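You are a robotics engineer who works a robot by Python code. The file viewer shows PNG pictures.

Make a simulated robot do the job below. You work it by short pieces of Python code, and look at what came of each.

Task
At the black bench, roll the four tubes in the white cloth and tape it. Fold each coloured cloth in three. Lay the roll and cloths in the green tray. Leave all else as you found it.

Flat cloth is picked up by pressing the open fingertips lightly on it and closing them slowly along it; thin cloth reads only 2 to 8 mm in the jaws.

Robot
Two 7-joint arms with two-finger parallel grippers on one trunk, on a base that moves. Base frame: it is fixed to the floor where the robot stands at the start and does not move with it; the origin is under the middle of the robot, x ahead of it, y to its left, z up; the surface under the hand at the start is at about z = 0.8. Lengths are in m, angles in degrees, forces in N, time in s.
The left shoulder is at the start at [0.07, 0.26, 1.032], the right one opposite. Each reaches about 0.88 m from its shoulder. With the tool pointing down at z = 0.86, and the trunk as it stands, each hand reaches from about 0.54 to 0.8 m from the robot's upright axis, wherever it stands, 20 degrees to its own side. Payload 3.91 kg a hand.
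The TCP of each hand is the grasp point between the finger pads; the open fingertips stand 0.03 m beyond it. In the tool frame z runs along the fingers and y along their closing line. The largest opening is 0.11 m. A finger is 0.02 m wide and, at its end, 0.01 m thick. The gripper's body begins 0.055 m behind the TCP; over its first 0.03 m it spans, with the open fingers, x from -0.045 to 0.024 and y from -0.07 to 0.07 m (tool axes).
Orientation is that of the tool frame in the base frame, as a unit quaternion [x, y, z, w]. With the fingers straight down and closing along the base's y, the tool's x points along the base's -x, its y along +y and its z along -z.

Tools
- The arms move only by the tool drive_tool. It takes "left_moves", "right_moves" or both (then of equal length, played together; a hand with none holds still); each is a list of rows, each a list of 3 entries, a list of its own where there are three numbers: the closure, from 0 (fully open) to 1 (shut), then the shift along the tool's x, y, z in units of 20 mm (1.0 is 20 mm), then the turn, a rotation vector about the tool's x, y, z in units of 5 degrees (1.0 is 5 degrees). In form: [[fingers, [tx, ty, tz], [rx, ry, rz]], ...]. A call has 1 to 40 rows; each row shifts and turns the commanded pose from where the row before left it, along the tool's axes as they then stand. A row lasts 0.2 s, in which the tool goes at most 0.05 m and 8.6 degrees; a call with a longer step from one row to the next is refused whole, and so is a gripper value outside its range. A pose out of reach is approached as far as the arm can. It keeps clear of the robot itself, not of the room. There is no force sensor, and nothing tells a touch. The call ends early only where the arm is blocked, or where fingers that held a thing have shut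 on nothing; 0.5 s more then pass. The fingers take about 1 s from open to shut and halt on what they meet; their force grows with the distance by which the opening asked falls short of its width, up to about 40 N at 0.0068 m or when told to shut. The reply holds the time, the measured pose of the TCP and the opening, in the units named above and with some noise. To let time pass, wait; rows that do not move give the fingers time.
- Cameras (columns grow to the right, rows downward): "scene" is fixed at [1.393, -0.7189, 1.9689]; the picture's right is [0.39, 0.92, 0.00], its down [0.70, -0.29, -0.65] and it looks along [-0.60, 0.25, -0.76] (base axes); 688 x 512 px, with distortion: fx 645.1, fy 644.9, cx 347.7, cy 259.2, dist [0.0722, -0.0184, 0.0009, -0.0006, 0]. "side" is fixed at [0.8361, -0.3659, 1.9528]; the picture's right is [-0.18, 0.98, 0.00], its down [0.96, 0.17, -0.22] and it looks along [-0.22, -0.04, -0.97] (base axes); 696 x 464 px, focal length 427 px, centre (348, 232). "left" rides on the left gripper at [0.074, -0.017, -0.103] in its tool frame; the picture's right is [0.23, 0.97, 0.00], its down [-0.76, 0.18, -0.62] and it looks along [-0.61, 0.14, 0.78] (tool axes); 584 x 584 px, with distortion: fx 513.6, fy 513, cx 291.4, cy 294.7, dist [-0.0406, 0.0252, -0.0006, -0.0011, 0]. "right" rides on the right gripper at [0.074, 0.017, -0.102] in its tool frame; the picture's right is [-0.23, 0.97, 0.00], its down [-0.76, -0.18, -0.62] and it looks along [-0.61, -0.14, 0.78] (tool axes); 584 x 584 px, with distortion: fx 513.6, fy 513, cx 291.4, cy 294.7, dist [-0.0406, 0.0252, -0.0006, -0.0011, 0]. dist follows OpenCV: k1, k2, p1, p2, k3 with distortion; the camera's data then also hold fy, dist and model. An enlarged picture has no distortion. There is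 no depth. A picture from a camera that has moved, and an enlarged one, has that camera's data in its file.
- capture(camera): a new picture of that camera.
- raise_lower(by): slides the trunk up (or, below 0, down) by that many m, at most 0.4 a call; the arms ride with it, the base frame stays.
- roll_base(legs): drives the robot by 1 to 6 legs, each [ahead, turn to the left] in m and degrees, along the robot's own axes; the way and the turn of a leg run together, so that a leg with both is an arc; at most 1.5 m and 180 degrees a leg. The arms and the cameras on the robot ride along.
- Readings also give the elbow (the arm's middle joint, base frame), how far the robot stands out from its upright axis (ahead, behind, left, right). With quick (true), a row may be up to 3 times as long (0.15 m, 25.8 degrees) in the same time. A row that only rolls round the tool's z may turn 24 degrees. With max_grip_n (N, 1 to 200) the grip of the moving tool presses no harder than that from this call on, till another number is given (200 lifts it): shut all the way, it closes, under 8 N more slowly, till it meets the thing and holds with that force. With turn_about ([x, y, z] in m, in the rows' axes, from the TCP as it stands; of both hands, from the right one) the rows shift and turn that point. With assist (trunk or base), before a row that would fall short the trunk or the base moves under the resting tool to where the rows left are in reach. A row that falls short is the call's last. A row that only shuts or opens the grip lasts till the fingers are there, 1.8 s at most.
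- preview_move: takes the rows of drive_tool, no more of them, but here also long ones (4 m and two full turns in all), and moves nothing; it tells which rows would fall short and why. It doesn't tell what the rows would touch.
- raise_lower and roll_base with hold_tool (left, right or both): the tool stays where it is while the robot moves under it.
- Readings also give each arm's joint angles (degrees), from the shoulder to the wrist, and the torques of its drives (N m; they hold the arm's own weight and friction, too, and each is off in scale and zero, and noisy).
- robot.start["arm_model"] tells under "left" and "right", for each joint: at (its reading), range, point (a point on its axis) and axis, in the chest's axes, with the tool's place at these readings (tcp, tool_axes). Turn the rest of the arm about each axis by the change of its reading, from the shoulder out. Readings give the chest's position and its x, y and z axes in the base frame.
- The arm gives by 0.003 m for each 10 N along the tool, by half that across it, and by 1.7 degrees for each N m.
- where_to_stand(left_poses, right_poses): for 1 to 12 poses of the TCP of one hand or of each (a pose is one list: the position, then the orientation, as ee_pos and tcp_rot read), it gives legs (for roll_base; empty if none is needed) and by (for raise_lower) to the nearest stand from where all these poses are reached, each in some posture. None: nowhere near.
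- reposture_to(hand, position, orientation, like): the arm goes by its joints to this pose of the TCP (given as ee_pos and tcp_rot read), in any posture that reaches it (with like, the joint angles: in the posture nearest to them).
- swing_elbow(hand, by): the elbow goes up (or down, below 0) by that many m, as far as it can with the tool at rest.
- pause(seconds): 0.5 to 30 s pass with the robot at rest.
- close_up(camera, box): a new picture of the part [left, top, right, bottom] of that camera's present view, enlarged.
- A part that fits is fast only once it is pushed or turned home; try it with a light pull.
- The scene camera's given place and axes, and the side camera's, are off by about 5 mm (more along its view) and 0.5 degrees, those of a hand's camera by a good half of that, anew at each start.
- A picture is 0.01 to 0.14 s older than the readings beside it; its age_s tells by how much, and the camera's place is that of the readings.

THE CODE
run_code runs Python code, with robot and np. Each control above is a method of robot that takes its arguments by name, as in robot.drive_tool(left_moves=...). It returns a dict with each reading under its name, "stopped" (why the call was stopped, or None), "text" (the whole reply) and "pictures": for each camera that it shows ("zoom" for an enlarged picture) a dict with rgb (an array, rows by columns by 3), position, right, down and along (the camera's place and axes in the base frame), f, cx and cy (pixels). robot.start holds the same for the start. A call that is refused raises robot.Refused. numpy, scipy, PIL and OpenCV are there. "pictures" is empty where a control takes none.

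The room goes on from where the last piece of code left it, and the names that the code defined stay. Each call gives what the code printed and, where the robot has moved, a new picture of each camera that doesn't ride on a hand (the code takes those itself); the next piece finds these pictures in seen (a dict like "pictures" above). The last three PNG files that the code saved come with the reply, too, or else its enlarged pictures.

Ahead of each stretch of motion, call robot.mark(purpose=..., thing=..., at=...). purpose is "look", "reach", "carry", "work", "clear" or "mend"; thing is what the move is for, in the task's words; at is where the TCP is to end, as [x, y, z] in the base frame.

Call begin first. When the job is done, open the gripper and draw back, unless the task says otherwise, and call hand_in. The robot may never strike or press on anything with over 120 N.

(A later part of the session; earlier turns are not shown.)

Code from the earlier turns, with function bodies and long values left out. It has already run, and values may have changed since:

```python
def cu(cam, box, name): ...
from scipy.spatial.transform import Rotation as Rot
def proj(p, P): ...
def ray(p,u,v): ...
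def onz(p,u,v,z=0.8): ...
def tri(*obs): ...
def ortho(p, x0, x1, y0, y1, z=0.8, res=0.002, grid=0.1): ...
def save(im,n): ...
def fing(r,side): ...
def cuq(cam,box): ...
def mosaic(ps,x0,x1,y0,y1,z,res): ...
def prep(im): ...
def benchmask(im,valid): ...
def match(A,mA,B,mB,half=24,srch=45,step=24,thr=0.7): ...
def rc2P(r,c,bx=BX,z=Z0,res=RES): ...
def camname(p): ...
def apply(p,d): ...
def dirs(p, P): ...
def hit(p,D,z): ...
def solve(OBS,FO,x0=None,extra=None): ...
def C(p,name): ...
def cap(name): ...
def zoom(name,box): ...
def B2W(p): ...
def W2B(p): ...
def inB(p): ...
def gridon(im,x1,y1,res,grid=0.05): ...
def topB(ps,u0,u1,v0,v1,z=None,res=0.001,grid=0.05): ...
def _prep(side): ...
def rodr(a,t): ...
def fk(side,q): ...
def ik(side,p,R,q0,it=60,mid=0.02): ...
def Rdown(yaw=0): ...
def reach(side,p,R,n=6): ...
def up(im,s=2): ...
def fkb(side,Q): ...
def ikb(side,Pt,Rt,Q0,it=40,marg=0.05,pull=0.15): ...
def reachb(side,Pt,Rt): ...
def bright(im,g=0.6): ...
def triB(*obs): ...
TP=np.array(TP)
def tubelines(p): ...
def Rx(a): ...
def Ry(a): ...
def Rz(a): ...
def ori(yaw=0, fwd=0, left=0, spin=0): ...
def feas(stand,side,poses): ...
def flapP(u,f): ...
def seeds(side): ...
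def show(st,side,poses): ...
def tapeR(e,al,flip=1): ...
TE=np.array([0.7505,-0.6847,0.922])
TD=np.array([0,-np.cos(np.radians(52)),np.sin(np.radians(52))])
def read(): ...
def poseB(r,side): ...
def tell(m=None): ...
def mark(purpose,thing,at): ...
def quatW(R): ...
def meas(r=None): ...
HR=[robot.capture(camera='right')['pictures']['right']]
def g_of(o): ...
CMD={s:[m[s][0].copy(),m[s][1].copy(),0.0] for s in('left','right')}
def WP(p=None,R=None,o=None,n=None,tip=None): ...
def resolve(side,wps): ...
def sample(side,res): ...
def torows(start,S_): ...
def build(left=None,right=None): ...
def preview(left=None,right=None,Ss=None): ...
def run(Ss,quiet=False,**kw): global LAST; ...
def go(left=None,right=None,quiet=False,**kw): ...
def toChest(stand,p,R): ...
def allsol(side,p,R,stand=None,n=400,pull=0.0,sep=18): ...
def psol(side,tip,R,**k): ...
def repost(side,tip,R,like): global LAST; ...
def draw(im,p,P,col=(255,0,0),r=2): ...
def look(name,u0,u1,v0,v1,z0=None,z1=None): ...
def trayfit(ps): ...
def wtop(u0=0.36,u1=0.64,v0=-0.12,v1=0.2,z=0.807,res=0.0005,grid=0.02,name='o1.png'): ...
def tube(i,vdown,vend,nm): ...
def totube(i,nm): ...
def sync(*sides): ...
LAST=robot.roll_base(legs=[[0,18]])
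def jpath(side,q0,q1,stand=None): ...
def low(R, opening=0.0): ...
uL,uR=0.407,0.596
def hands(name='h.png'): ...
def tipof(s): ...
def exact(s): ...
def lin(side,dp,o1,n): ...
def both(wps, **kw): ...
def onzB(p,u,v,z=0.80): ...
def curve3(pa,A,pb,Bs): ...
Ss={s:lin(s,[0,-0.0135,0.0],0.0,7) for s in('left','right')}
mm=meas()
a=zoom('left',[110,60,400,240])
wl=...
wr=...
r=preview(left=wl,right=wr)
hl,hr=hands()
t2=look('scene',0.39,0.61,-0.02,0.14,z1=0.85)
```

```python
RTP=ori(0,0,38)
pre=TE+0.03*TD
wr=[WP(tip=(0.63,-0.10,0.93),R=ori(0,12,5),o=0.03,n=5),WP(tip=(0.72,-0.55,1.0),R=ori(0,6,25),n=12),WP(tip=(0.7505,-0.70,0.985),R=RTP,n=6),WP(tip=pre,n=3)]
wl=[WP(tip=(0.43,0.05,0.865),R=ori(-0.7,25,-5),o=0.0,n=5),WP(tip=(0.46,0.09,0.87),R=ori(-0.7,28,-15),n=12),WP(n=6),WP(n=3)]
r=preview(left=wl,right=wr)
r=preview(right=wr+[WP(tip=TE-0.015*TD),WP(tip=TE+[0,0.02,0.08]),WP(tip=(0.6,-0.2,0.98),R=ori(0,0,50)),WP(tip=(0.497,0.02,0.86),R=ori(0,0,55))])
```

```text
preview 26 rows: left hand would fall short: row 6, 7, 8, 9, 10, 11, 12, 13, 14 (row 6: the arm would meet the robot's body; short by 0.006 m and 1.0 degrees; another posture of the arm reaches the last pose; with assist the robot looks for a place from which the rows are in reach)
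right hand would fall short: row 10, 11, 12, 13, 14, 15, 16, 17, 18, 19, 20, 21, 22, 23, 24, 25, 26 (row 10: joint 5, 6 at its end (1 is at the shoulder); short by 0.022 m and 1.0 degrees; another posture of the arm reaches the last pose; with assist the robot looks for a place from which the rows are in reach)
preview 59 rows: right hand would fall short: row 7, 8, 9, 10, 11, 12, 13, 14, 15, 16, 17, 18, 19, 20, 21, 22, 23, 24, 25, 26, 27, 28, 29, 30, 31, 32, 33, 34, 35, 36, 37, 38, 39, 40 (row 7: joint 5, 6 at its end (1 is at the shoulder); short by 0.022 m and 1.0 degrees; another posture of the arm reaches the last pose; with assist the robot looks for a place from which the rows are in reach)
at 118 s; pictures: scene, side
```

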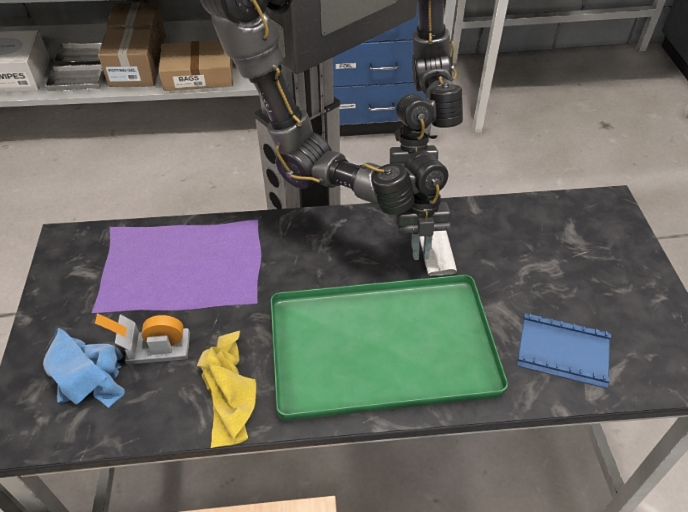

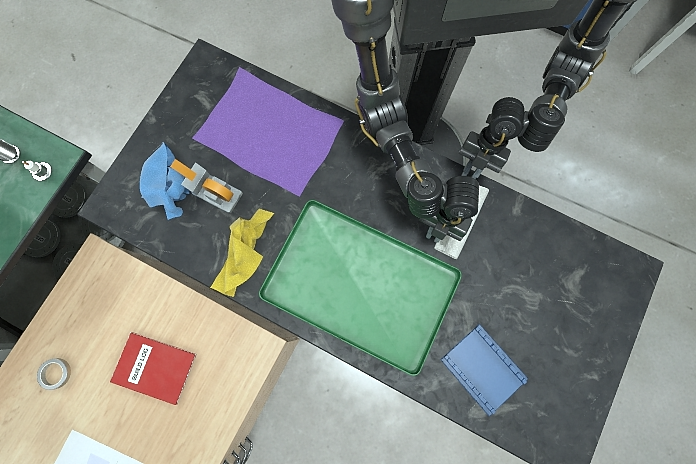

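```python
m=meas()
print('pre'); psol('right',pre,RTP,sep=25)
print('grasp'); psol('right',TE-0.015*TD,RTP,sep=25)
print('apply'); psol('right',(0.497,0.02,0.86),ori(0,0,55),sep=25)
cands={
 'a':[WP(tip=(0.63,-0.04,0.90),R=ori(0,15,25),n=5),WP(tip=(0.74,-0.30,0.96),R=ori(0,20,50),n=8),WP(tip=(0.76,-0.64,0.985),R=ori(0,5,42),n=9),WP(tip=pre,R=RTP,n=5)],
 'b':[WP(tip=(0.66,-0.04,0.89),R=ori(0,25,15),n=5),WP(tip=(0.82,-0.30,0.94),R=ori(0,30,35),n=8),WP(tip=(0.78,-0.64,0.985),R=ori(0,10,38),n=9),WP(tip=pre,R=RTP,n=5)],
 'c':[WP(tip=(0.65,-0.04,0.88),R=ori(0,10,25),n=5),WP(tip=(0.78,-0.30,0.90),R=ori(0,0,38),n=8),WP(tip=(0.76,-0.64,0.97),R=ori(0,0,38),n=9),WP(tip=pre,R=RTP,n=5)]}
for k,w in cands.items():
    print(k); preview(right=w+[WP(tip=TE-0.015*TD)])
```

```text
pre
    [ 20.  70. -90.   7. -52.  96.  78.] margin 4 elbow [ 0.62 -0.61  1.23]
    [  5.  79. -64.  27. -45.  80.  86.] margin 24 elbow [ 0.6  -0.65  1.28]
    [-19.  75. -58.  25.  47.  81. 166.] margin 6 elbow [ 0.56 -0.67  1.26]
    [-34.  82. -41.  40.  21.  75. 143.] margin 29 elbow [ 0.57 -0.68  1.31]
    [-28.  83. -34.  39. -23.  75. 106.] margin 37 elbow [ 0.58 -0.67  1.31]
    [  18.   62.   81.    9.   52. -109. -102.] margin 6 elbow [ 0.62 -0.62  1.24]
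    [   1.   61.  125.    9.  -52. -108.   -8.] margin 6 elbow [ 0.56 -0.65  1.22]
    [154. 101. 128.  34.  36.  76. 155.] margin 15 elbow [ 0.57 -0.67  1.29]
    [161.  98. 138.  37. -31.  76. 100.] margin 8 elbow [ 0.59 -0.66  1.3 ]
grasp
    [ 18.  71. -77.  16. -56.  82.  75.] margin 13 elbow [ 0.62 -0.61  1.24]
    [-12.  77. -71.  35.  41.  71. 159.] margin 12 elbow [ 0.57 -0.66  1.27]
    [-20.  81. -55.  44.  16.  69. 138.] margin 34 elbow [ 0.58 -0.67  1.3 ]
    [ -9.  79. -46.  37. -37.  70.  95.] margin 35 elbow [ 0.59 -0.66  1.28]
    [-23.  81. -41.  45. -11.  69. 116.] margin 42 elbow [ 0.58 -0.67  1.3 ]
    [  20.   58.   82.   10.   57. -105. -106.] margin 8 elbow [ 0.62 -0.6   1.22]
    [166. 101. 114.  39.  32.  69. 152.] margin 3 elbow [ 0.58 -0.67  1.28]
    [   3.   56.  121.   10.  -57. -105.   -4.] margin 8 elbow [ 0.56 -0.63  1.19]
    [157.  99. 134.  45.   3.  69. 128.] margin 13 elbow [ 0.58 -0.67  1.3 ]
    [167. 101. 136.  39. -33.  69.  99.] margin 2 elbow [ 0.59 -0.66  1.29]
apply
    [  56.   24. -139.  106.   41.  -35.  146.] margin 8 elbow [ 0.68 -0.31  1.17]
    [  40.   34. -110.  107.   22.  -30.  135.] margin 37 elbow [ 0.64 -0.39  1.12]
    [  5.  29. -55. 107. -11. -29. 114.] margin 36 elbow [ 0.51 -0.47  1.04]
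    [ -7.  17. -28. 107. -30. -32. 103.] margin 37 elbow [ 0.41 -0.45  1.01]
    [-14.  -2.  -3. 105. -51. -38.  90.] margin 21 elbow [ 0.32 -0.38  1.01]
a
preview 29 rows: right hand would fall short: row 5, 6, 7, 8, 9, 10, 11, 12, 13, 14, 15, 16, 17, 18, 19, 20, 21, 22, 23, 24, 25, 26 (row 5: the arm would meet the robot's body; short by 0.009 m and 3.0 degrees; another posture of the arm reaches the last pose; with assist the robot looks for a place from which the rows are in reach)
b
preview 29 rows: every row is in reach
c
preview 29 rows: right hand would fall short: row 4, 5, 6, 7, 8, 9, 10, 11, 12, 13, 14, 15, 16, 17, 18, 19, 20, 21, 22, 23, 24, 25, 26 (row 4: the arm would meet the robot's body; short by 0.008 m and 2.0 degrees; another posture of the arm reaches the last pose; with assist the robot looks for a place from which the rows are in reach)
at 118 s; pictures: scene, side
```

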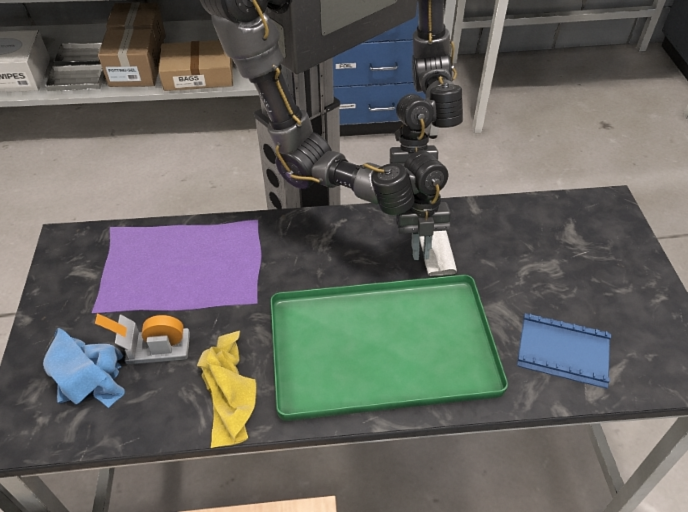

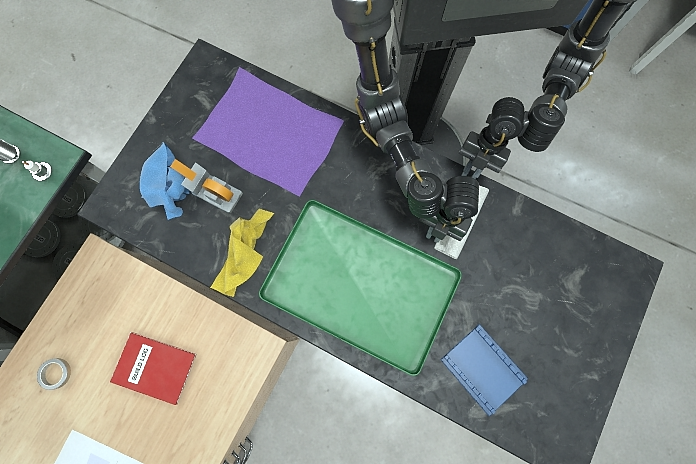

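```python
pre=TE+0.02*TD
wr=[WP(tip=(0.66,-0.04,0.89),R=ori(0,25,15),o=0.024,n=5),WP(tip=(0.82,-0.30,0.945),R=ori(0,30,35),n=9),WP(tip=(0.775,-0.655,0.985),R=ori(0,9,38),n=10),WP(tip=TE+0.045*TD,R=RTP,n=4),WP(tip=pre,n=2)]
r=preview(right=wr+[WP(tip=TE-0.015*TD)])
mark('reach','the tape',TE+0.015*TD)
if 'every row' in r['text']: go(right=wr)
hr=cap('right'); HR.append(robot.capture(camera='right')['pictures']['right'])
im=draw(hr['rgb'].copy(),hr,TP); save(im,'h.png')
a,b=wtop(0.37,0.63,-0.02,0.12,z=0.818,res=0.0004,grid=0.01)
t2=look('scene',0.70,0.80,-0.76,-0.6,z0=0.85,z1=0.98); save(t2['rgb'],'z1.png')
```

```text
preview 32 rows: every row is in reach
right tip [ 0.7509 -0.6965  0.9379] err mm [0.4 0.4 0.1] deg 0.2 open 0.0247 q [-34.  83. -31.  43. -12.  73. 116.] tq [ 0.2 24.1  2.8 -4.9  0.4  0.6  0. ]
at 124 s; pictures: scene, side, h.png, o1.png, z1.png
```

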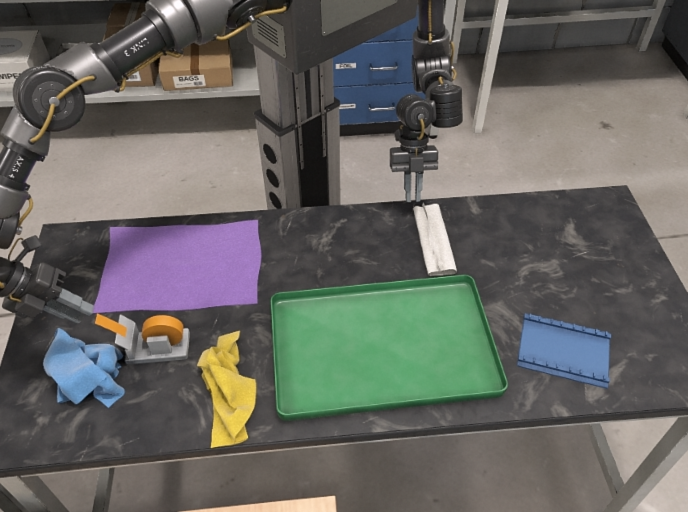

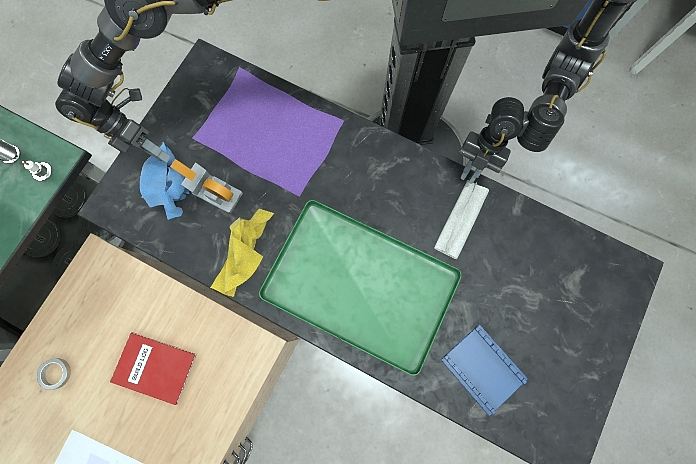

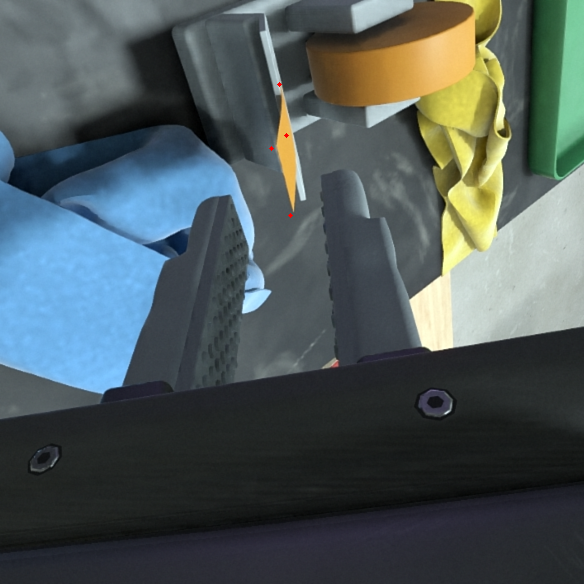

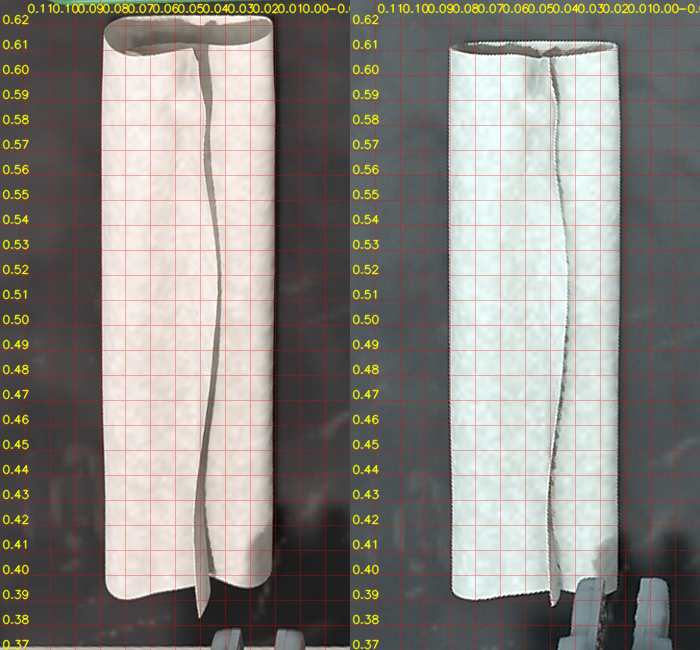

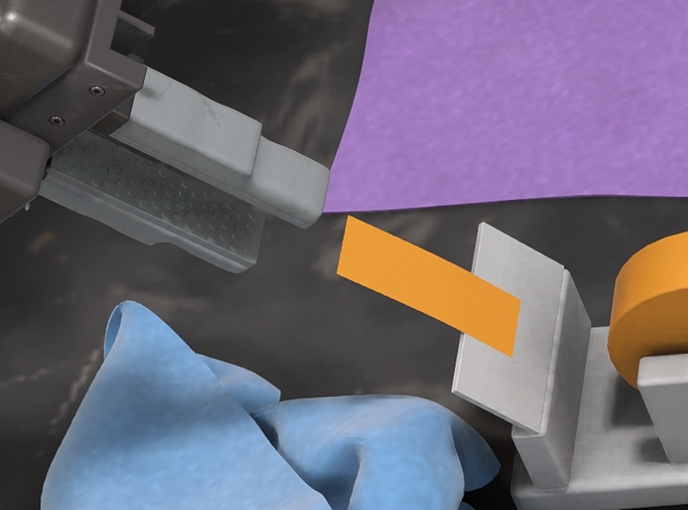

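```python
TN=np.array([0,TD[2],-TD[1]])
g0=TE-0.013*TD+0.0007*TN
go(right=[WP(tip=g0,o=0.016,n=3),WP(o=0.0,n=3)],max_grip_n=25)
h1=cap('right')
mark('carry','the tape',g0+[0,0.0,0.07])
go(right=[WP(tip=g0+0.012*TN+0.002*TD,n=3),WP(tip=g0+0.03*TN+0.02*TD,n=3)])
h2=cap('right'); save(np.hstack([h1['rgb'][:400],h2['rgb'][:400]]),'h.png')
t2=look('scene',0.70,0.80,-0.76,-0.52,z0=0.80,z1=0.98); save(t2['rgb'],'z1.png')
```

```text
right tip [ 0.7512 -0.6757  0.9119] err mm [ 0.7  0.5 -0.2] deg 0.2 open 0.0015 q [-25.  81. -39.  46. -11.  68. 117.] tq [-0.2 25.7  2.6 -4.1  0.4  0.6  0. ]
right tip [ 0.7508 -0.6639  0.9466] err mm [0.3 0.8 0.1] deg 0.3 open 0.0015 q [-68.  84.  10.  55. -23.  64. 110.] tq [ 0.9 10.8  4.4 -4.1  0.4  0.6 -0. ]
at 130 s; pictures: scene, side, h.png, z1.png
```

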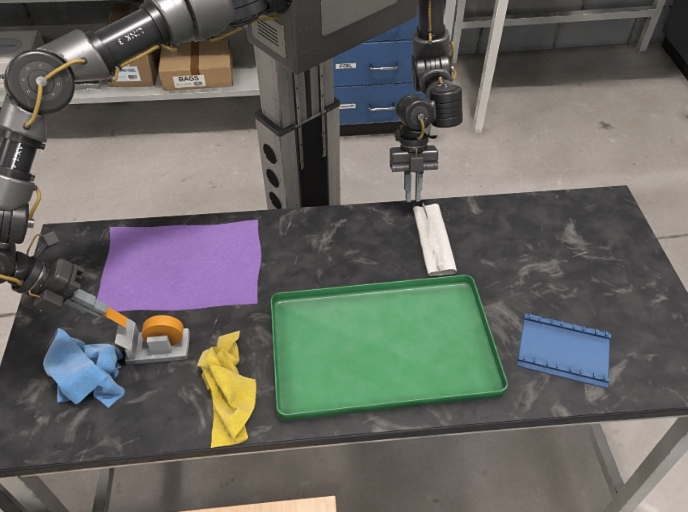

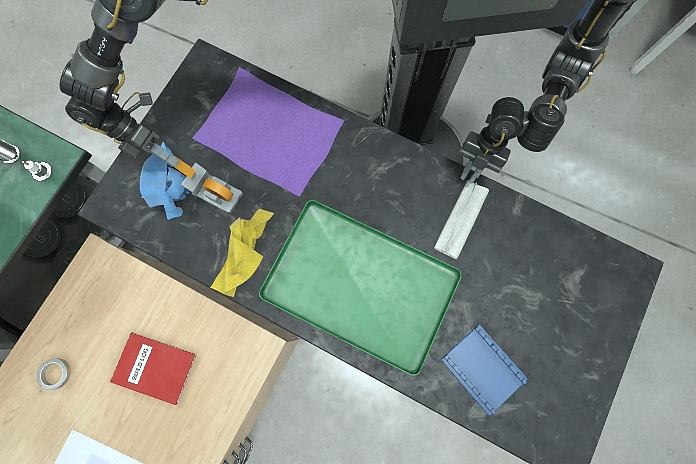

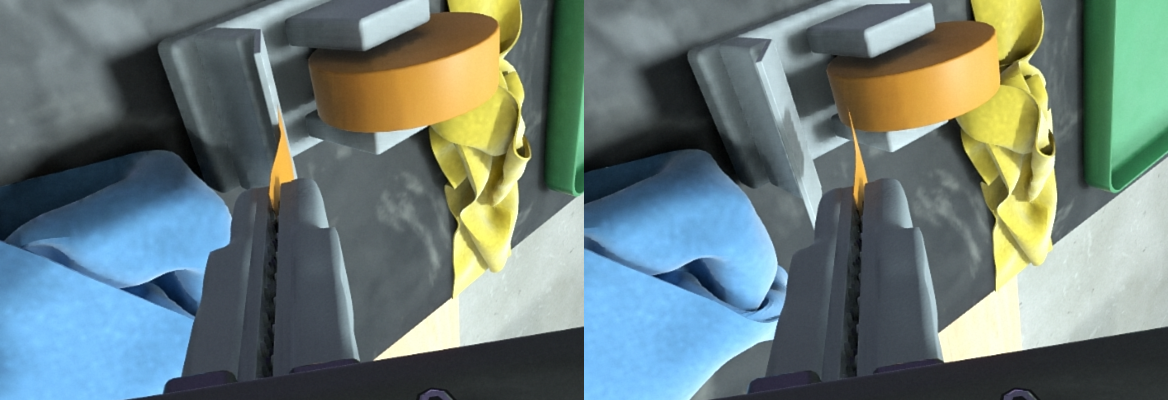

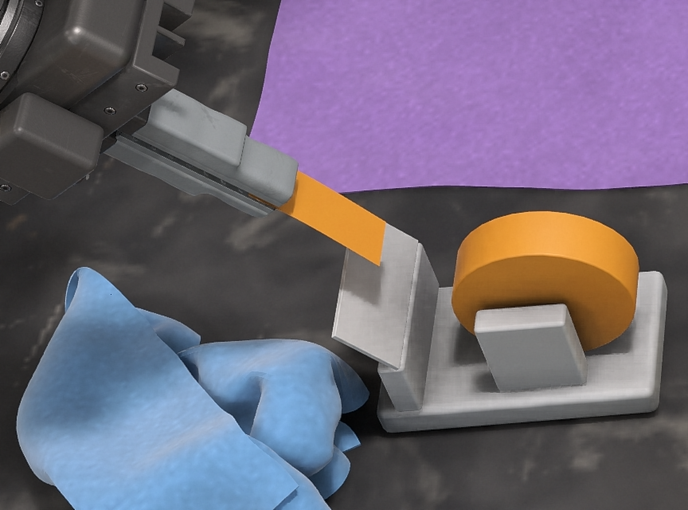

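```python
t3=look('side',0.70,0.80,-0.70,-0.58,z0=0.86,z1=0.98); save(t3['rgb'],'z2.png')
def inTool(s,P): 
    p,R,_=meas()[s]; return R.T@(np.array(P)-p)
for uv in((386,222),(380,266)):
    o,d=ray(t2,*uv); o=W2B(o); d=W2B(d); u=0.7505+(-0.012 if uv[1]<240 else 0.012); X=o+d*(u-o[0])/d[0]; print(X,inTool('right',X))
RA=ori(-0.7,0,60)
far=np.array([0.503,0.074,0.8235])
tipA=far-0.057*RA[:,2]; print(tipA)
wr=[WP(tip=(0.77,-0.62,0.995),R=ori(0,9,38),n=4),WP(tip=(0.80,-0.30,0.97),R=ori(0,28,42),n=9),WP(tip=(0.58,-0.03,0.90),R=ori(0,10,56),n=10),WP(tip=tipA+[0,0,0.01],R=RA,n=5)]
RLP=ori(-0.7,5,-18)
wl=[WP(tip=(0.42,0.04,0.862),R=ori(-0.7,20,-3),o=0.0,n=4),WP(tip=(0.48,0.10,0.865),R=ori(-0.7,12,-15),n=9),WP(tip=(0.495,0.09,0.855),R=RLP,n=10),WP(tip=(0.50,0.08,0.85),n=5)]
r=preview(left=wl+[WP(tip=(0.503,0.055,0.821),n=3)],right=wr+[WP(tip=tipA+[0,0,-0.008],n=3)])
```

```text
[ 0.7385 -0.633   0.8997] [ 0.0123 -0.0048  0.086 ]
[ 0.7625 -0.6326  0.9   ] [-0.0117 -0.0042  0.086 ]
[0.5024 0.0246 0.852 ]
preview 31 rows: left hand would fall short: row 28, 29, 30, 31 (row 28: the arm would meet the robot's body; short by 0.003 m and 0.0 degrees; another posture of the arm reaches the last pose; with assist the robot looks for a place from which the rows are in reach)
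at 130 s; pictures: scene, side, z2.png
```

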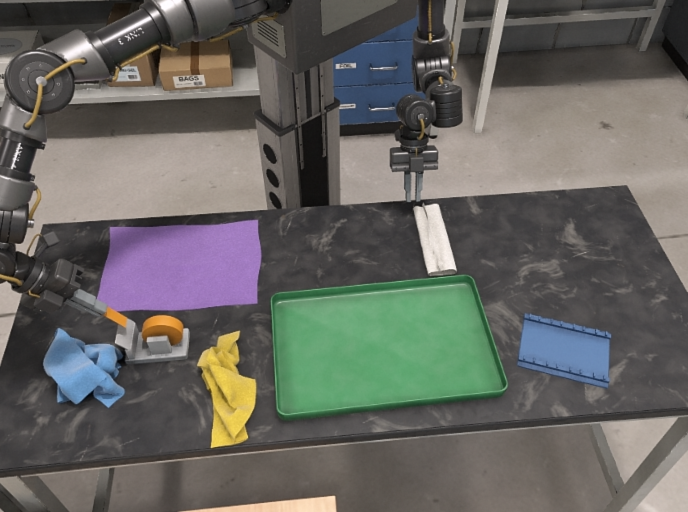

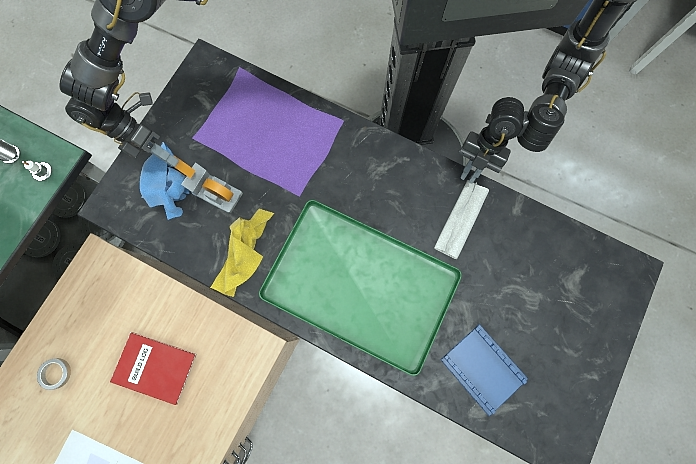

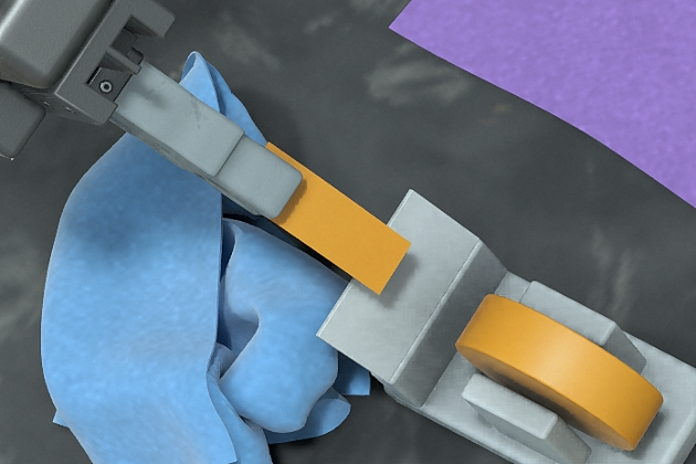

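```python
RA=ori(-0.7,0,60); RLP=ori(-0.7,3,-33)
far=np.array([0.505,0.073,0.8195])
tipA=far-RA@np.array([0,-0.005,0.056]); print(tipA)
wr=[WP(tip=(0.77,-0.62,0.995),R=ori(0,9,38),n=4),WP(tip=(0.80,-0.30,0.97),R=ori(0,28,42),n=9),WP(tip=(0.58,-0.03,0.90),R=ori(0,10,56),n=10),WP(tip=tipA+[0,0,0.008],R=RA,n=5)]
wl=[WP(tip=(0.42,0.04,0.862),R=ori(-0.7,20,-3),o=0.0,n=4),WP(tip=(0.48,0.10,0.865),R=ori(-0.7,12,-18),n=9),WP(tip=(0.50,0.095,0.85),R=RLP,n=10),WP(tip=(0.505,0.082,0.843),n=5)]
r=preview(left=wl+[WP(tip=(0.505,0.053,0.823),n=3)],right=wr+[WP(tip=tipA+[0,0,-0.008],n=3)])
if 'every row' in r['text']:
    mark('carry','the tape',tipA-0.03*RA[:,2])
    go(left=wl,right=wr)
    hl,hr=hands()
    t2=look('scene',0.46,0.55,-0.03,0.12,z1=0.87); save(t2['rgb'],'z1.png')
    t3=look('side',0.44,0.57,-0.03,0.12,z1=0.87); save(t3['rgb'],'z2.png')
```

```text
[0.5044 0.027  0.8518]
preview 31 rows: left hand would fall short: row 16, 17, 18, 19, 20, 21, 26, 27, 28, 29, 30, 31 (row 16: the arm would meet the robot's body; short by 0.003 m and 2.0 degrees; another posture of the arm reaches the last pose; with assist the robot looks for a place from which the rows are in reach)
at 130 s; pictures: scene, side
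```

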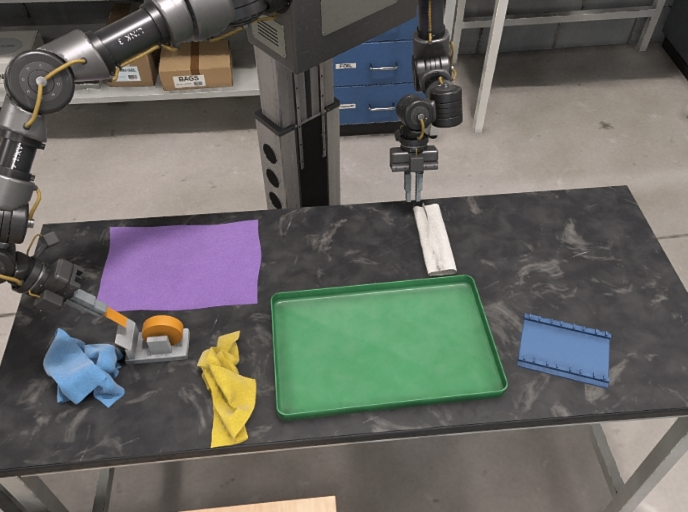

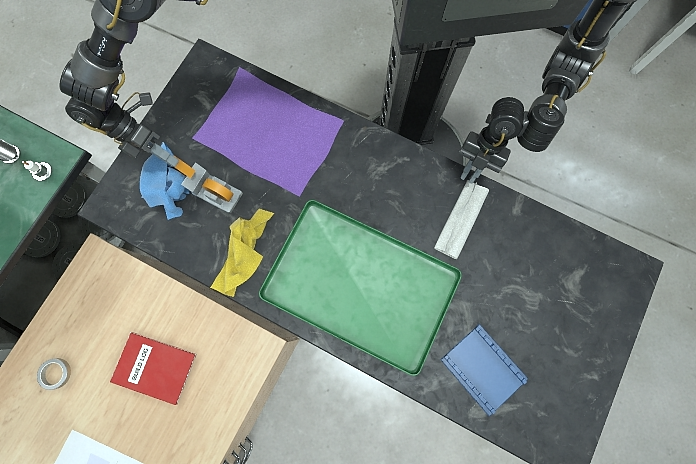

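```python
def lowpt(R,o=0.0):
    c=np.array([[sx*0.01,sy*(o/2+0.01),0] for sx in(-1,1) for sy in(-1,1)])@R.T; z=c[:,2].min(); return c[c[:,2]<z+0.0015].mean(0)*[1,1,0]+[0,0,z]
for nm,R in (('f20 l-20',ori(0,20,-20)),('f25 l-30',ori(0,25,-30)),('yaw-45 f30',ori(-45,30)),('yaw-60 f30',ori(-60,30)),('yaw-90 f25',ori(-90,25)),('l-40',ori(0,0,-40)),('f12 l-35',ori(0,12,-35))):
    c=np.array([0.505,0.062,0.819])-lowpt(R)
    wl=[WP(tip=(0.42,0.04,0.862),R=ori(-0.7,24,-3),o=0.0,n=4),WP(tip=(0.46,0.10,0.865),R=Rot.from_matrix([R,ori(0,30,0)]).mean().as_matrix(),n=9),WP(tip=c+[0,0.035,0.028],R=R,n=10),WP(tip=c+[0,0.022,0.02],n=5)]
    print(nm,end=' '); r=preview(left=wl+[WP(tip=c,n=3)],right=wr+[WP(tip=tipA+[0,0,-0.008],n=3)])
```

```text
f20 l-20 preview 31 rows: left hand would fall short: row 6, 7, 8, 9, 10, 11, 12, 13, 14, 15, 16, 17, 18, 19, 20, 21, 22 (row 6: the arm would meet the robot's body; short by 0.004 m and 0.0 degrees; another posture of the arm reaches the last pose; with assist the robot looks for a place from which the rows are in reach)
f25 l-30 preview 31 rows: left hand would fall short: row 7, 8, 9, 10, 11, 12, 13, 14, 15, 16, 17, 18, 19, 20, 21, 22 (row 7: the arm would meet the robot's body; short by 0.01 m and 1.0 degrees; another posture of the arm reaches the last pose; with assist the robot looks for a place from which the rows are in reach)
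yaw-45 f30 preview 31 rows: every row is in reach
yaw-60 f30 preview 31 rows: left hand would fall short: row 7, 8, 9, 10, 11, 12, 13, 14, 15, 16, 17, 18, 19, 20, 21, 22 (row 7: the arm would meet the robot's body; short by 0.005 m and 2.0 degrees; another posture of the arm reaches the last pose; with assist the robot looks for a place from which the rows are in reach)
yaw-90 f25 preview 31 rows: left hand would fall short: row 6, 7, 8, 9, 10, 11, 12, 13, 14, 15, 16, 17, 18, 19, 20, 21, 22 (row 6: the arm would meet the robot's body; short by 0.004 m and 1.0 degrees; another posture of the arm reaches the last pose; with assist the robot looks for a place from which the rows are in reach)
l-40 preview 31 rows: left hand would fall short: row 7, 16, 17, 18, 19, 20, 21, 27, 28, 29, 30, 31 (row 7: the arm would meet the robot's body; short by 0.011 m and 2.0 degrees; another posture of the arm reaches the last pose; with assist the robot looks for a place from which the rows are in reach)
f12 l-35 preview 31 rows: left hand would fall short: row 6, 7, 8, 9, 10, 11, 12, 13, 14, 15, 16, 17, 18, 19, 20, 21, 22 (row 6: the arm would meet the robot's body; short by 0.01 m and 1.0 degrees; another posture of the arm reaches the last pose; with assist the robot looks for a place from which the rows are in reach)
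at 130 s; pictures: scene, side
```

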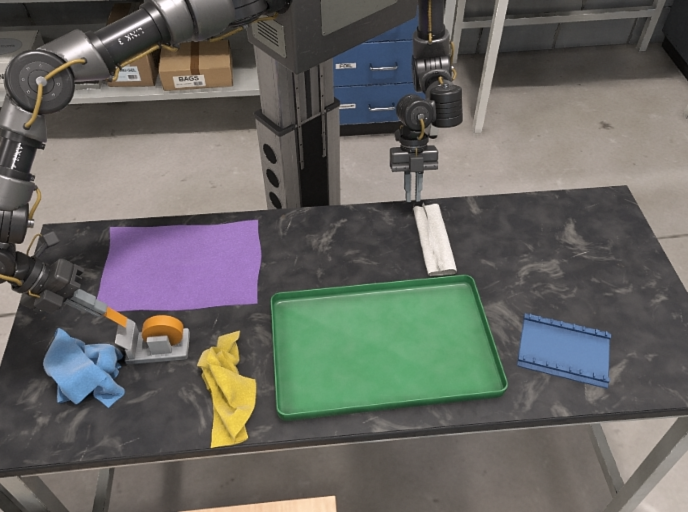

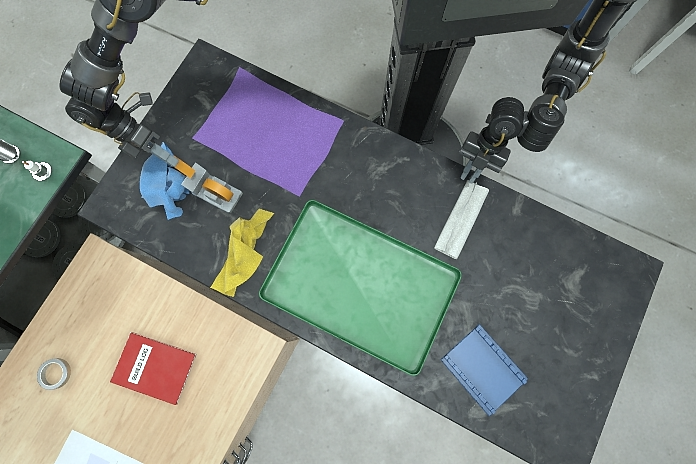

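```python
R45=ori(-45,30); c45=np.array([0.505,0.062,0.819])-lowpt(R45)
opts={}
for nm,R in (('yaw-90 f20',ori(-90,20)),('yaw-90 f30',ori(-90,30)),('yaw-70 f25',ori(-70,25))):
    c=np.array([0.505,0.062,0.819])-lowpt(R)
    wl=[WP(tip=(0.42,0.04,0.862),R=ori(-0.7,24,-3),o=0.0,n=4),WP(tip=(0.46,0.10,0.865),R=Rot.from_matrix([R45,ori(0,30,0)]).mean().as_matrix(),n=9),WP(tip=c45+[0,0.035,0.028],R=R45,n=8),WP(tip=c+[0,0.022,0.02],R=R,n=7)]
    wr=[WP(tip=(0.77,-0.62,0.995),R=ori(0,9,38),n=4),WP(tip=(0.80,-0.30,0.97),R=ori(0,28,42),n=9),WP(tip=(0.59,-0.04,0.905),R=ori(0,10,56),n=8),WP(tip=tipA+[0,0,0.008],R=RA,n=7)]
    print(nm,end=' '); r=preview(left=wl+[WP(tip=c,n=3),WP(tip=c+[0,-0.02,0],n=3),WP(tip=c+[0,-0.04,0],n=3)],right=wr+[WP(tip=tipA+[0,0,-0.008],n=3),WP(tip=tipA+[0,-0.03,0.01],n=3),WP(tip=tipA+[0,-0.05,0.02],n=3)]); opts[nm]=(wl,wr,R)
```

```text
yaw-90 f20 preview 39 rows: left hand would fall short: row 8, 9, 10, 11, 12, 13, 14, 15, 16, 17, 18, 19, 20, 21, 22, 23, 24, 25, 26, 27, 28, 29, 30 (row 8: the arm would meet the robot's body; short by 0.008 m and 2.0 degrees; another posture of the arm reaches the last pose; with assist the robot looks for a place from which the rows are in reach)
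yaw-90 f30 preview 39 rows: left hand would fall short: row 8, 9, 10, 11, 12, 13, 14, 15, 16, 17, 18, 19, 20, 21, 22, 23, 24, 25, 26, 27, 28, 29, 30 (row 8: the arm would meet the robot's body; short by 0.007 m and 2.0 degrees; another posture of the arm reaches the last pose; with assist the robot looks for a place from which the rows are in reach)
yaw-70 f25 preview 38 rows: left hand would fall short: row 8, 9, 10, 11, 12, 13, 14, 15, 16, 17, 18, 19, 20, 21, 22, 23, 24, 25, 26, 27, 28 (row 8: the arm would meet the robot's body; short by 0.008 m and 2.0 degrees; another posture of the arm reaches the last pose; with assist the robot looks for a place from which the rows are in reach)
at 130 s; pictures: scene, side
```

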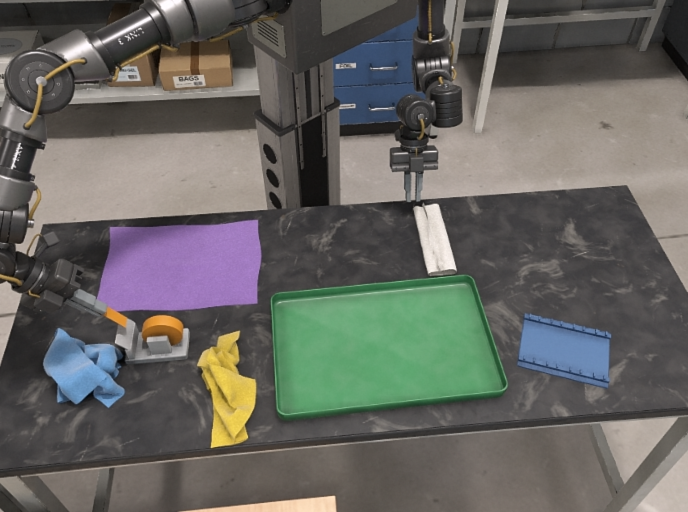

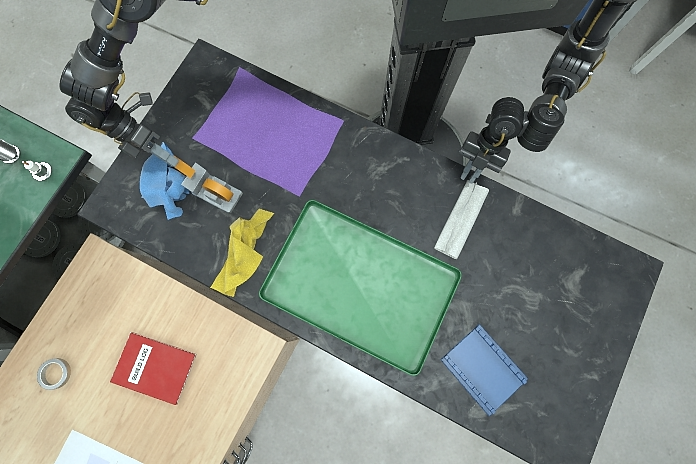

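```python
m=tell(); print(W2B(LAST['left_elbow']))
psol('left',tipof('left'),CMD['left'][1],sep=15)
for R in (ori(-90,25),ori(0,0,-25)):
    print('press'); psol('left',np.array([0.505,0.062,0.819])-lowpt(R),R,sep=22)
```

```text
left tcp [0.3961 0.0083 0.8797] tip [0.4073 0.0082 0.8519] z [ 0.37 -0.   -0.93] y [ 0.01  1.   -0.  ] open 0.0129 q [  2.   6. -37. 113. -78. -85.  81.]
right tcp [ 0.7508 -0.6825  0.9702] tip [ 0.7508 -0.6639  0.9466] z [-0.    0.62 -0.79] y [0.   0.79 0.62] open 0.0015 q [-68.  84.  10.  55. -23.  64. 110.]
stand [ 0.163 -0.191 35.677  1.381] t 130.0
[0.0849 0.0969 1.004 ]
    [  68.   -1. -130.  115.  -54.  -57.  163.] margin 9 elbow [0.37 0.24 1.22]
    [  58.    7. -114.  114.  -66.  -61.  154.] margin 18 elbow [0.31 0.26 1.17]
    [ 43.  13. -93. 113. -79. -67. 143.] margin 4 elbow [0.24 0.25 1.11]
    [  7.  11. -76. 114.  70. -85. -30.] margin 13 elbow [0.09 0.13 1.01]
    [  5.  13. -73. 115.  55. -84. -18.] margin 28 elbow [0.07 0.13 1.01]
    [  3.  14. -68. 116.  37. -84.  -4.] margin 28 elbow [0.06 0.13 1.01]
    [  2.  15. -62. 117.  17. -84.  11.] margin 27 elbow [0.05 0.13 1.01]
    [  0.  15. -57. 117.   2. -84.  21.] margin 27 elbow [0.04 0.13 1.01]
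    [ -0.  14. -52. 117. -14. -84.  33.] margin 27 elbow [0.04 0.13 1.01]
    [ -1.  12. -47. 116. -31. -84.  45.] margin 27 elbow [0.05 0.12 1.01]
    [ -0.  10. -43. 115. -51. -84.  60.] margin 28 elbow [0.06 0.11 1.01]
    [  1.   8. -39. 114. -68. -85.  73.] margin 16 elbow [0.07 0.1  1.  ]
    [-17. -20. -35. 113.  81. -68. -95.] margin 2 elbow [ 0.09 -0.1   1.04]
press
    [  74.    3. -131.   77.  -30.   12.   42.] margin 16 elbow [0.36 0.27 1.26]
    [  64.    8. -108.   74.  -50.    4.   28.] margin 31 elbow [0.33 0.28 1.21]
    [ 53.   9. -85.  69. -67.  -9.  15.] margin 17 elbow [0.3  0.26 1.16]
    [ 44.   7. -63.  64. -79. -24.   5.] margin 4 elbow [0.28 0.23 1.12]
    [  18.  -18.  -21.   69.   65. -107. -164.] margin 4 elbow [0.25 0.04 1.05]
    [  13.  -20.  -13.   76.   37. -104. -143.] margin 3 elbow [0.24 0.02 1.04]
press
    [  74.    3. -130.   77.  -30.   12.  132.] margin 16 elbow [0.36 0.27 1.26]
    [  64.    8. -107.   73.  -51.    3.  117.] margin 31 elbow [0.33 0.28 1.21]
    [ 53.   9. -83.  69. -68. -10. 104.] margin 16 elbow [0.3  0.26 1.15]
    [ 43.   6. -61.  64. -80. -25.  94.] margin 4 elbow [0.28 0.23 1.12]
    [  21.  -18.  -24.   65.   78. -108.  -84.] margin 5 elbow [0.27 0.05 1.06]
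    [  16.  -19.  -18.   72.   54. -106.  -66.] margin 4 elbow [0.25 0.03 1.05]
    [  13.  -20.  -12.   77.   32. -104.  -49.] margin 3 elbow [0.23 0.01 1.04]
at 130 s; pictures: none, as the robot has not moved
```

```python
R=R45; c=c45
wl=[WP(tip=(0.42,0.04,0.862),R=ori(-0.7,24,-3),o=0.0,n=4),WP(tip=(0.46,0.10,0.865),R=Rot.from_matrix([R,ori(0,30,0)]).mean().as_matrix(),n=9),WP(tip=c+[0,0.035,0.028],R=R,n=10),WP(tip=c+[0,0.022,0.02],n=5)]
wr=[WP(tip=(0.77,-0.62,0.995),R=ori(0,9,38),n=4),WP(tip=(0.80,-0.30,0.97),R=ori(0,28,42),n=9),WP(tip=(0.58,-0.03,0.90),R=ori(0,10,56),n=10),WP(tip=tipA+[0,0,0.008],R=RA,n=5)]
r=preview(left=wl+[WP(tip=c,n=3)],right=wr+[WP(tip=tipA+[0,0,-0.008],n=3)])
if 'every row' in r['text']:
    mark('carry','the tape',tipA-0.03*RA[:,2])
    go(left=wl,right=wr)
    hl,hr=hands()
    t2=look('scene',0.46,0.55,-0.03,0.12,z1=0.87); save(t2['rgb'],'z1.png')
    t3=look('side',0.44,0.57,-0.03,0.12,z1=0.87); save(t3['rgb'],'z2.png')
```

```text
preview 31 rows: every row is in reach
left tip [0.5101 0.0783 0.844 ] err mm [-0.9  0.4  0. ] deg 0.3 open 0.0000 q [ 28.  16. -46.  88. -69. -39.  38.] tq [18.7 -1.3  1.   7.4  0.2  0.5 -0.3]
right tip [0.5051 0.0272 0.8595] err mm [ 0.5  0.2 -0.2] deg 0.4 open 0.0015 q [-11.   9. -18. 103. -36. -27.  94.] tq [3.6 0.7 1.2 7.1 0.1 1.1 0.1]
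at 137 s; pictures: scene, side, h.png, z1.png, z2.png
```

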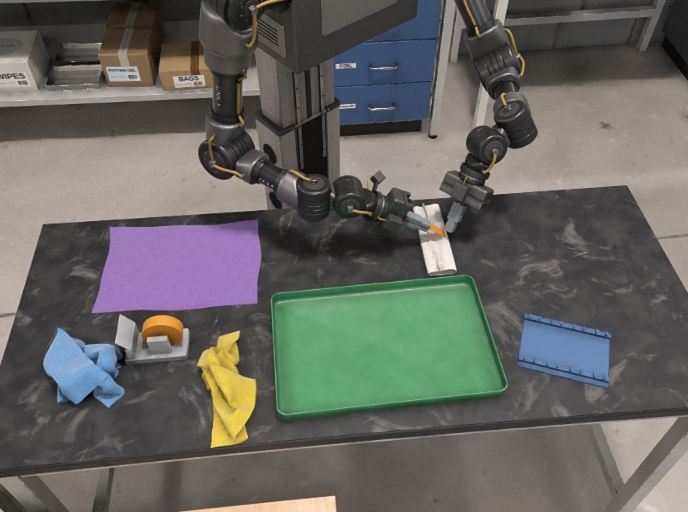

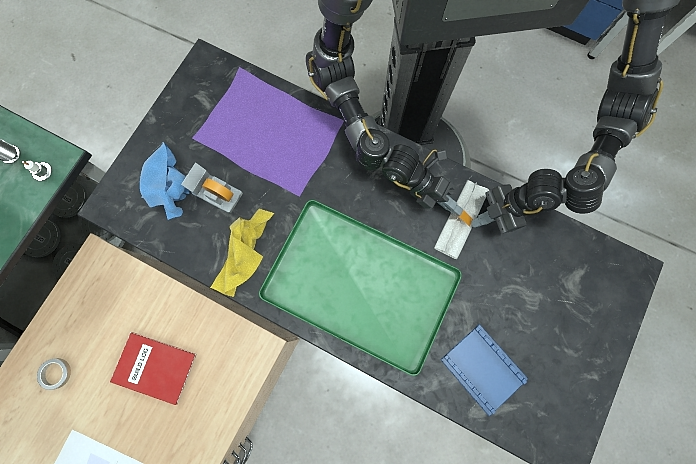

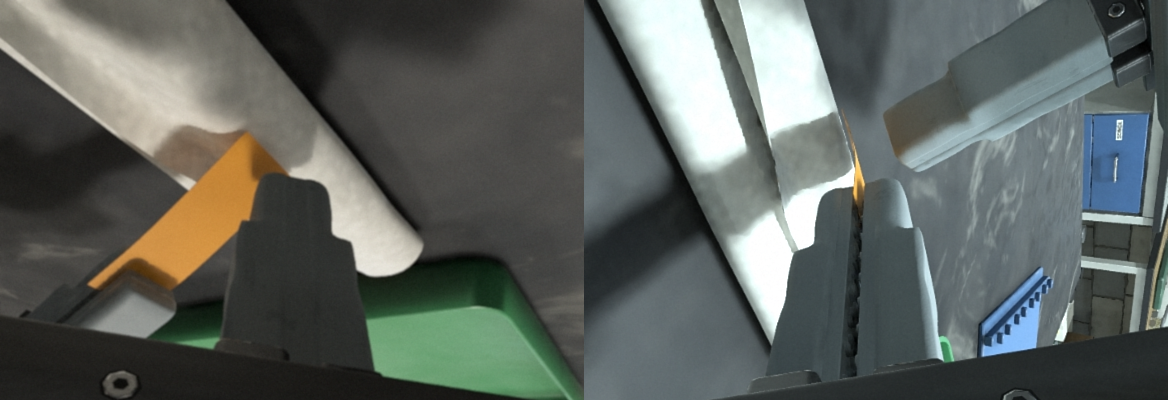

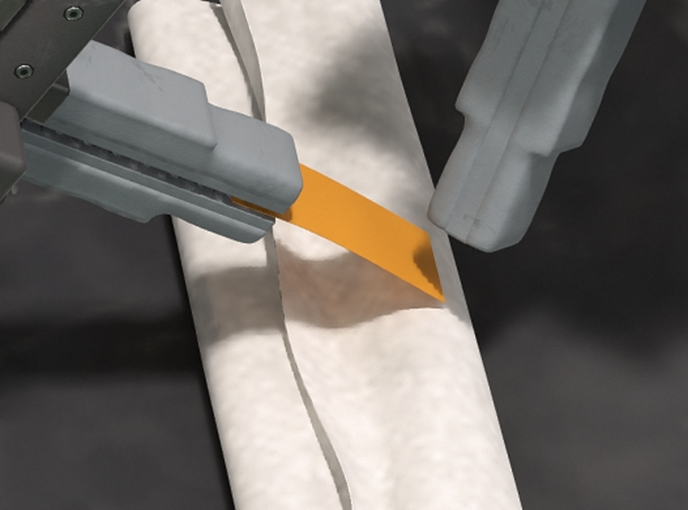

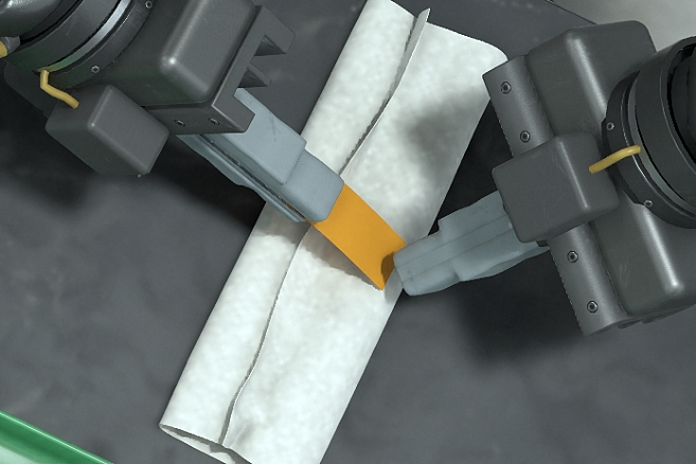

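```python
print('far corner',triB((t2,445,303),(t3,383,291)))
print('near corner',triB((t2,428,232),(hl,249,130)))
curve3(t3,[(400,70),(372,125),(340,172),(310,228),(285,275),(270,320),(255,365),(235,405)],t2,[(278,260),(284,320),(297,370),(318,420)])
print('left side',onzB(t2,470,320,0.81),'right side',onzB(t2,195,330,0.81))
```

```text
far corner (array([0.5163, 0.0726, 0.8248]), [0.0003, 0.0003])
near corner (array([0.4935, 0.0732, 0.8257]), [0.0009, 0.0009])
(278, 260) [0.4951 0.0344 0.8217] [0.0, 0.0]
(284, 320) [0.5055 0.0351 0.8107] [0.0, 0.0]
(297, 370) [0.5277 0.0339 0.8167] [0.0, 0.0]
(318, 420) [0.5449 0.0359 0.8171] [0.0, 0.0]
left side [0.5093 0.0817 0.81  ] right side [0.5061 0.0126 0.81  ]
at 137 s; pictures: none, as the robot has not moved
```

```python
mark('work','the tape',[0.505,0.07,0.85])
cp=np.array([0.505,0.0635,0.8165])-lowpt(R45)
go(left=[WP(tip=cp+[0,0.008,0.018],n=3),WP(tip=cp+[0,0,0.007],n=2),WP(tip=cp,n=3)],right=[WP(tip=(0.5044,0.0225,0.843),n=3),WP(tip=(0.5044,0.021,0.839),n=2),WP(tip=(0.5044,0.0205,0.837),n=3)])
hl,hr=hands()
t2=look('scene',0.46,0.55,-0.03,0.12,z1=0.87); save(t2['rgb'],'z1.png')
```

```text
left tip [0.5109 0.058  0.8216] err mm [-0.1  0.6  0.1] deg 0.3 open 0.0000 q [ 26.  14. -48.  86. -63. -40.  33.] tq [17.6 -2.3  0.6  7.5  0.2  0.4 -0.3]
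right tip [0.5049 0.0207 0.8371] err mm [0.3 0.3 0.2] deg 0.4 open 0.0015 q [-11.  10. -18.  99. -35. -23.  92.] tq [ 4.4  0.4  1.   6.2  0.2  1.  -0. ]
at 139 s; pictures: scene, side, h.png, z1.png
```

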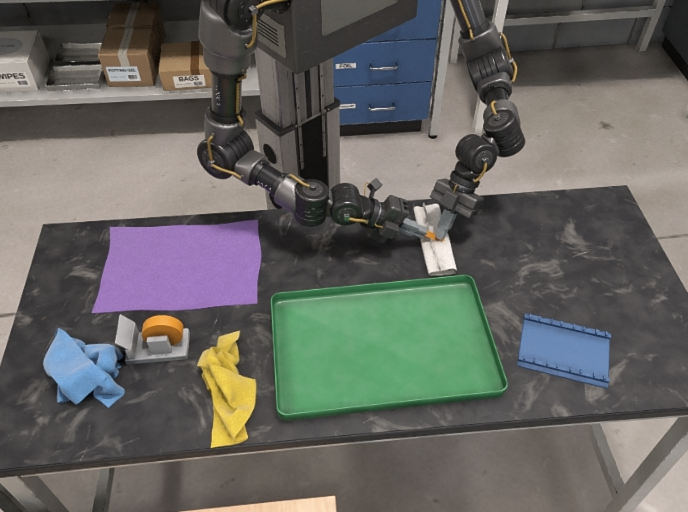

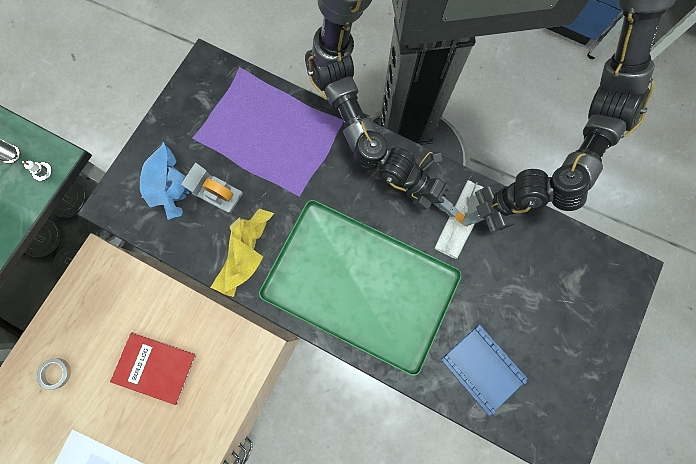

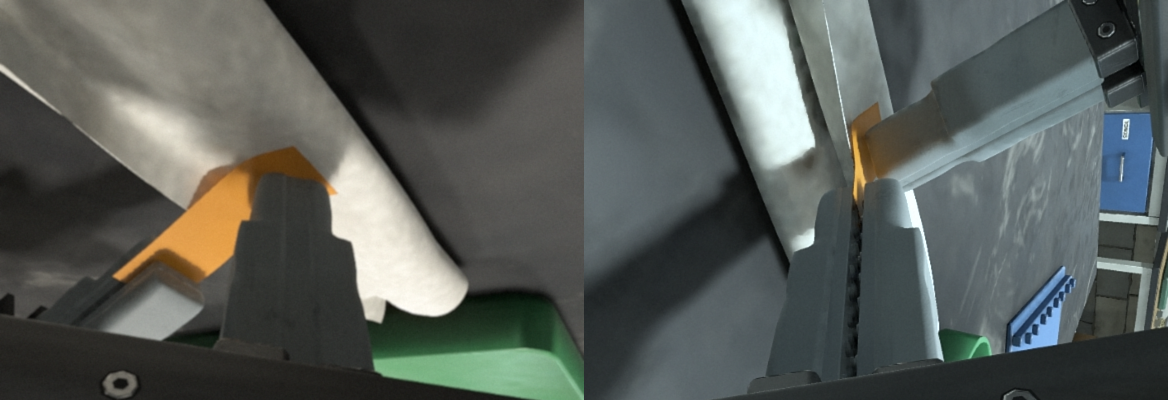

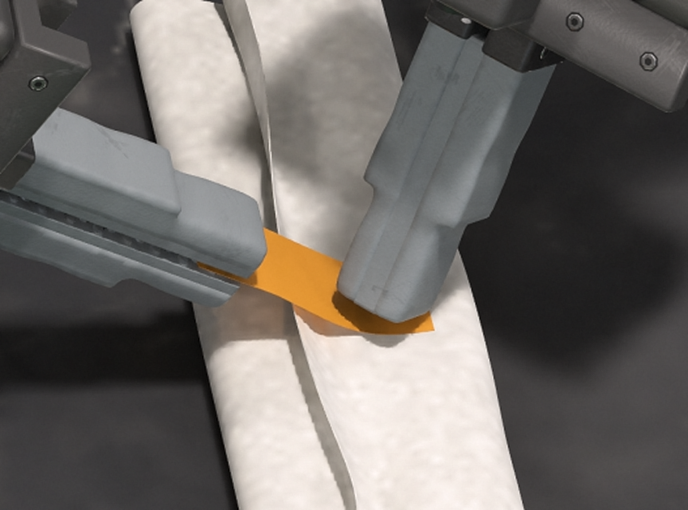

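```python
go(left=[WP(tip=cp+[0,0,-0.003],n=2),WP(n=1)])
t2=look('scene',0.46,0.55,-0.03,0.12,z1=0.87); save(t2['rgb'],'z1.png')
```

```text
left tip [0.5107 0.0576 0.8206] err mm [-0.4  0.3  2.1] deg 0.2 open 0.0000 q [ 26.  14. -48.  86. -63. -40.  33.] tq [15.9 -0.2 -0.2  6.3 -0.1  0.1 -0.3]
at 140 s; pictures: scene, side, z1.png
```

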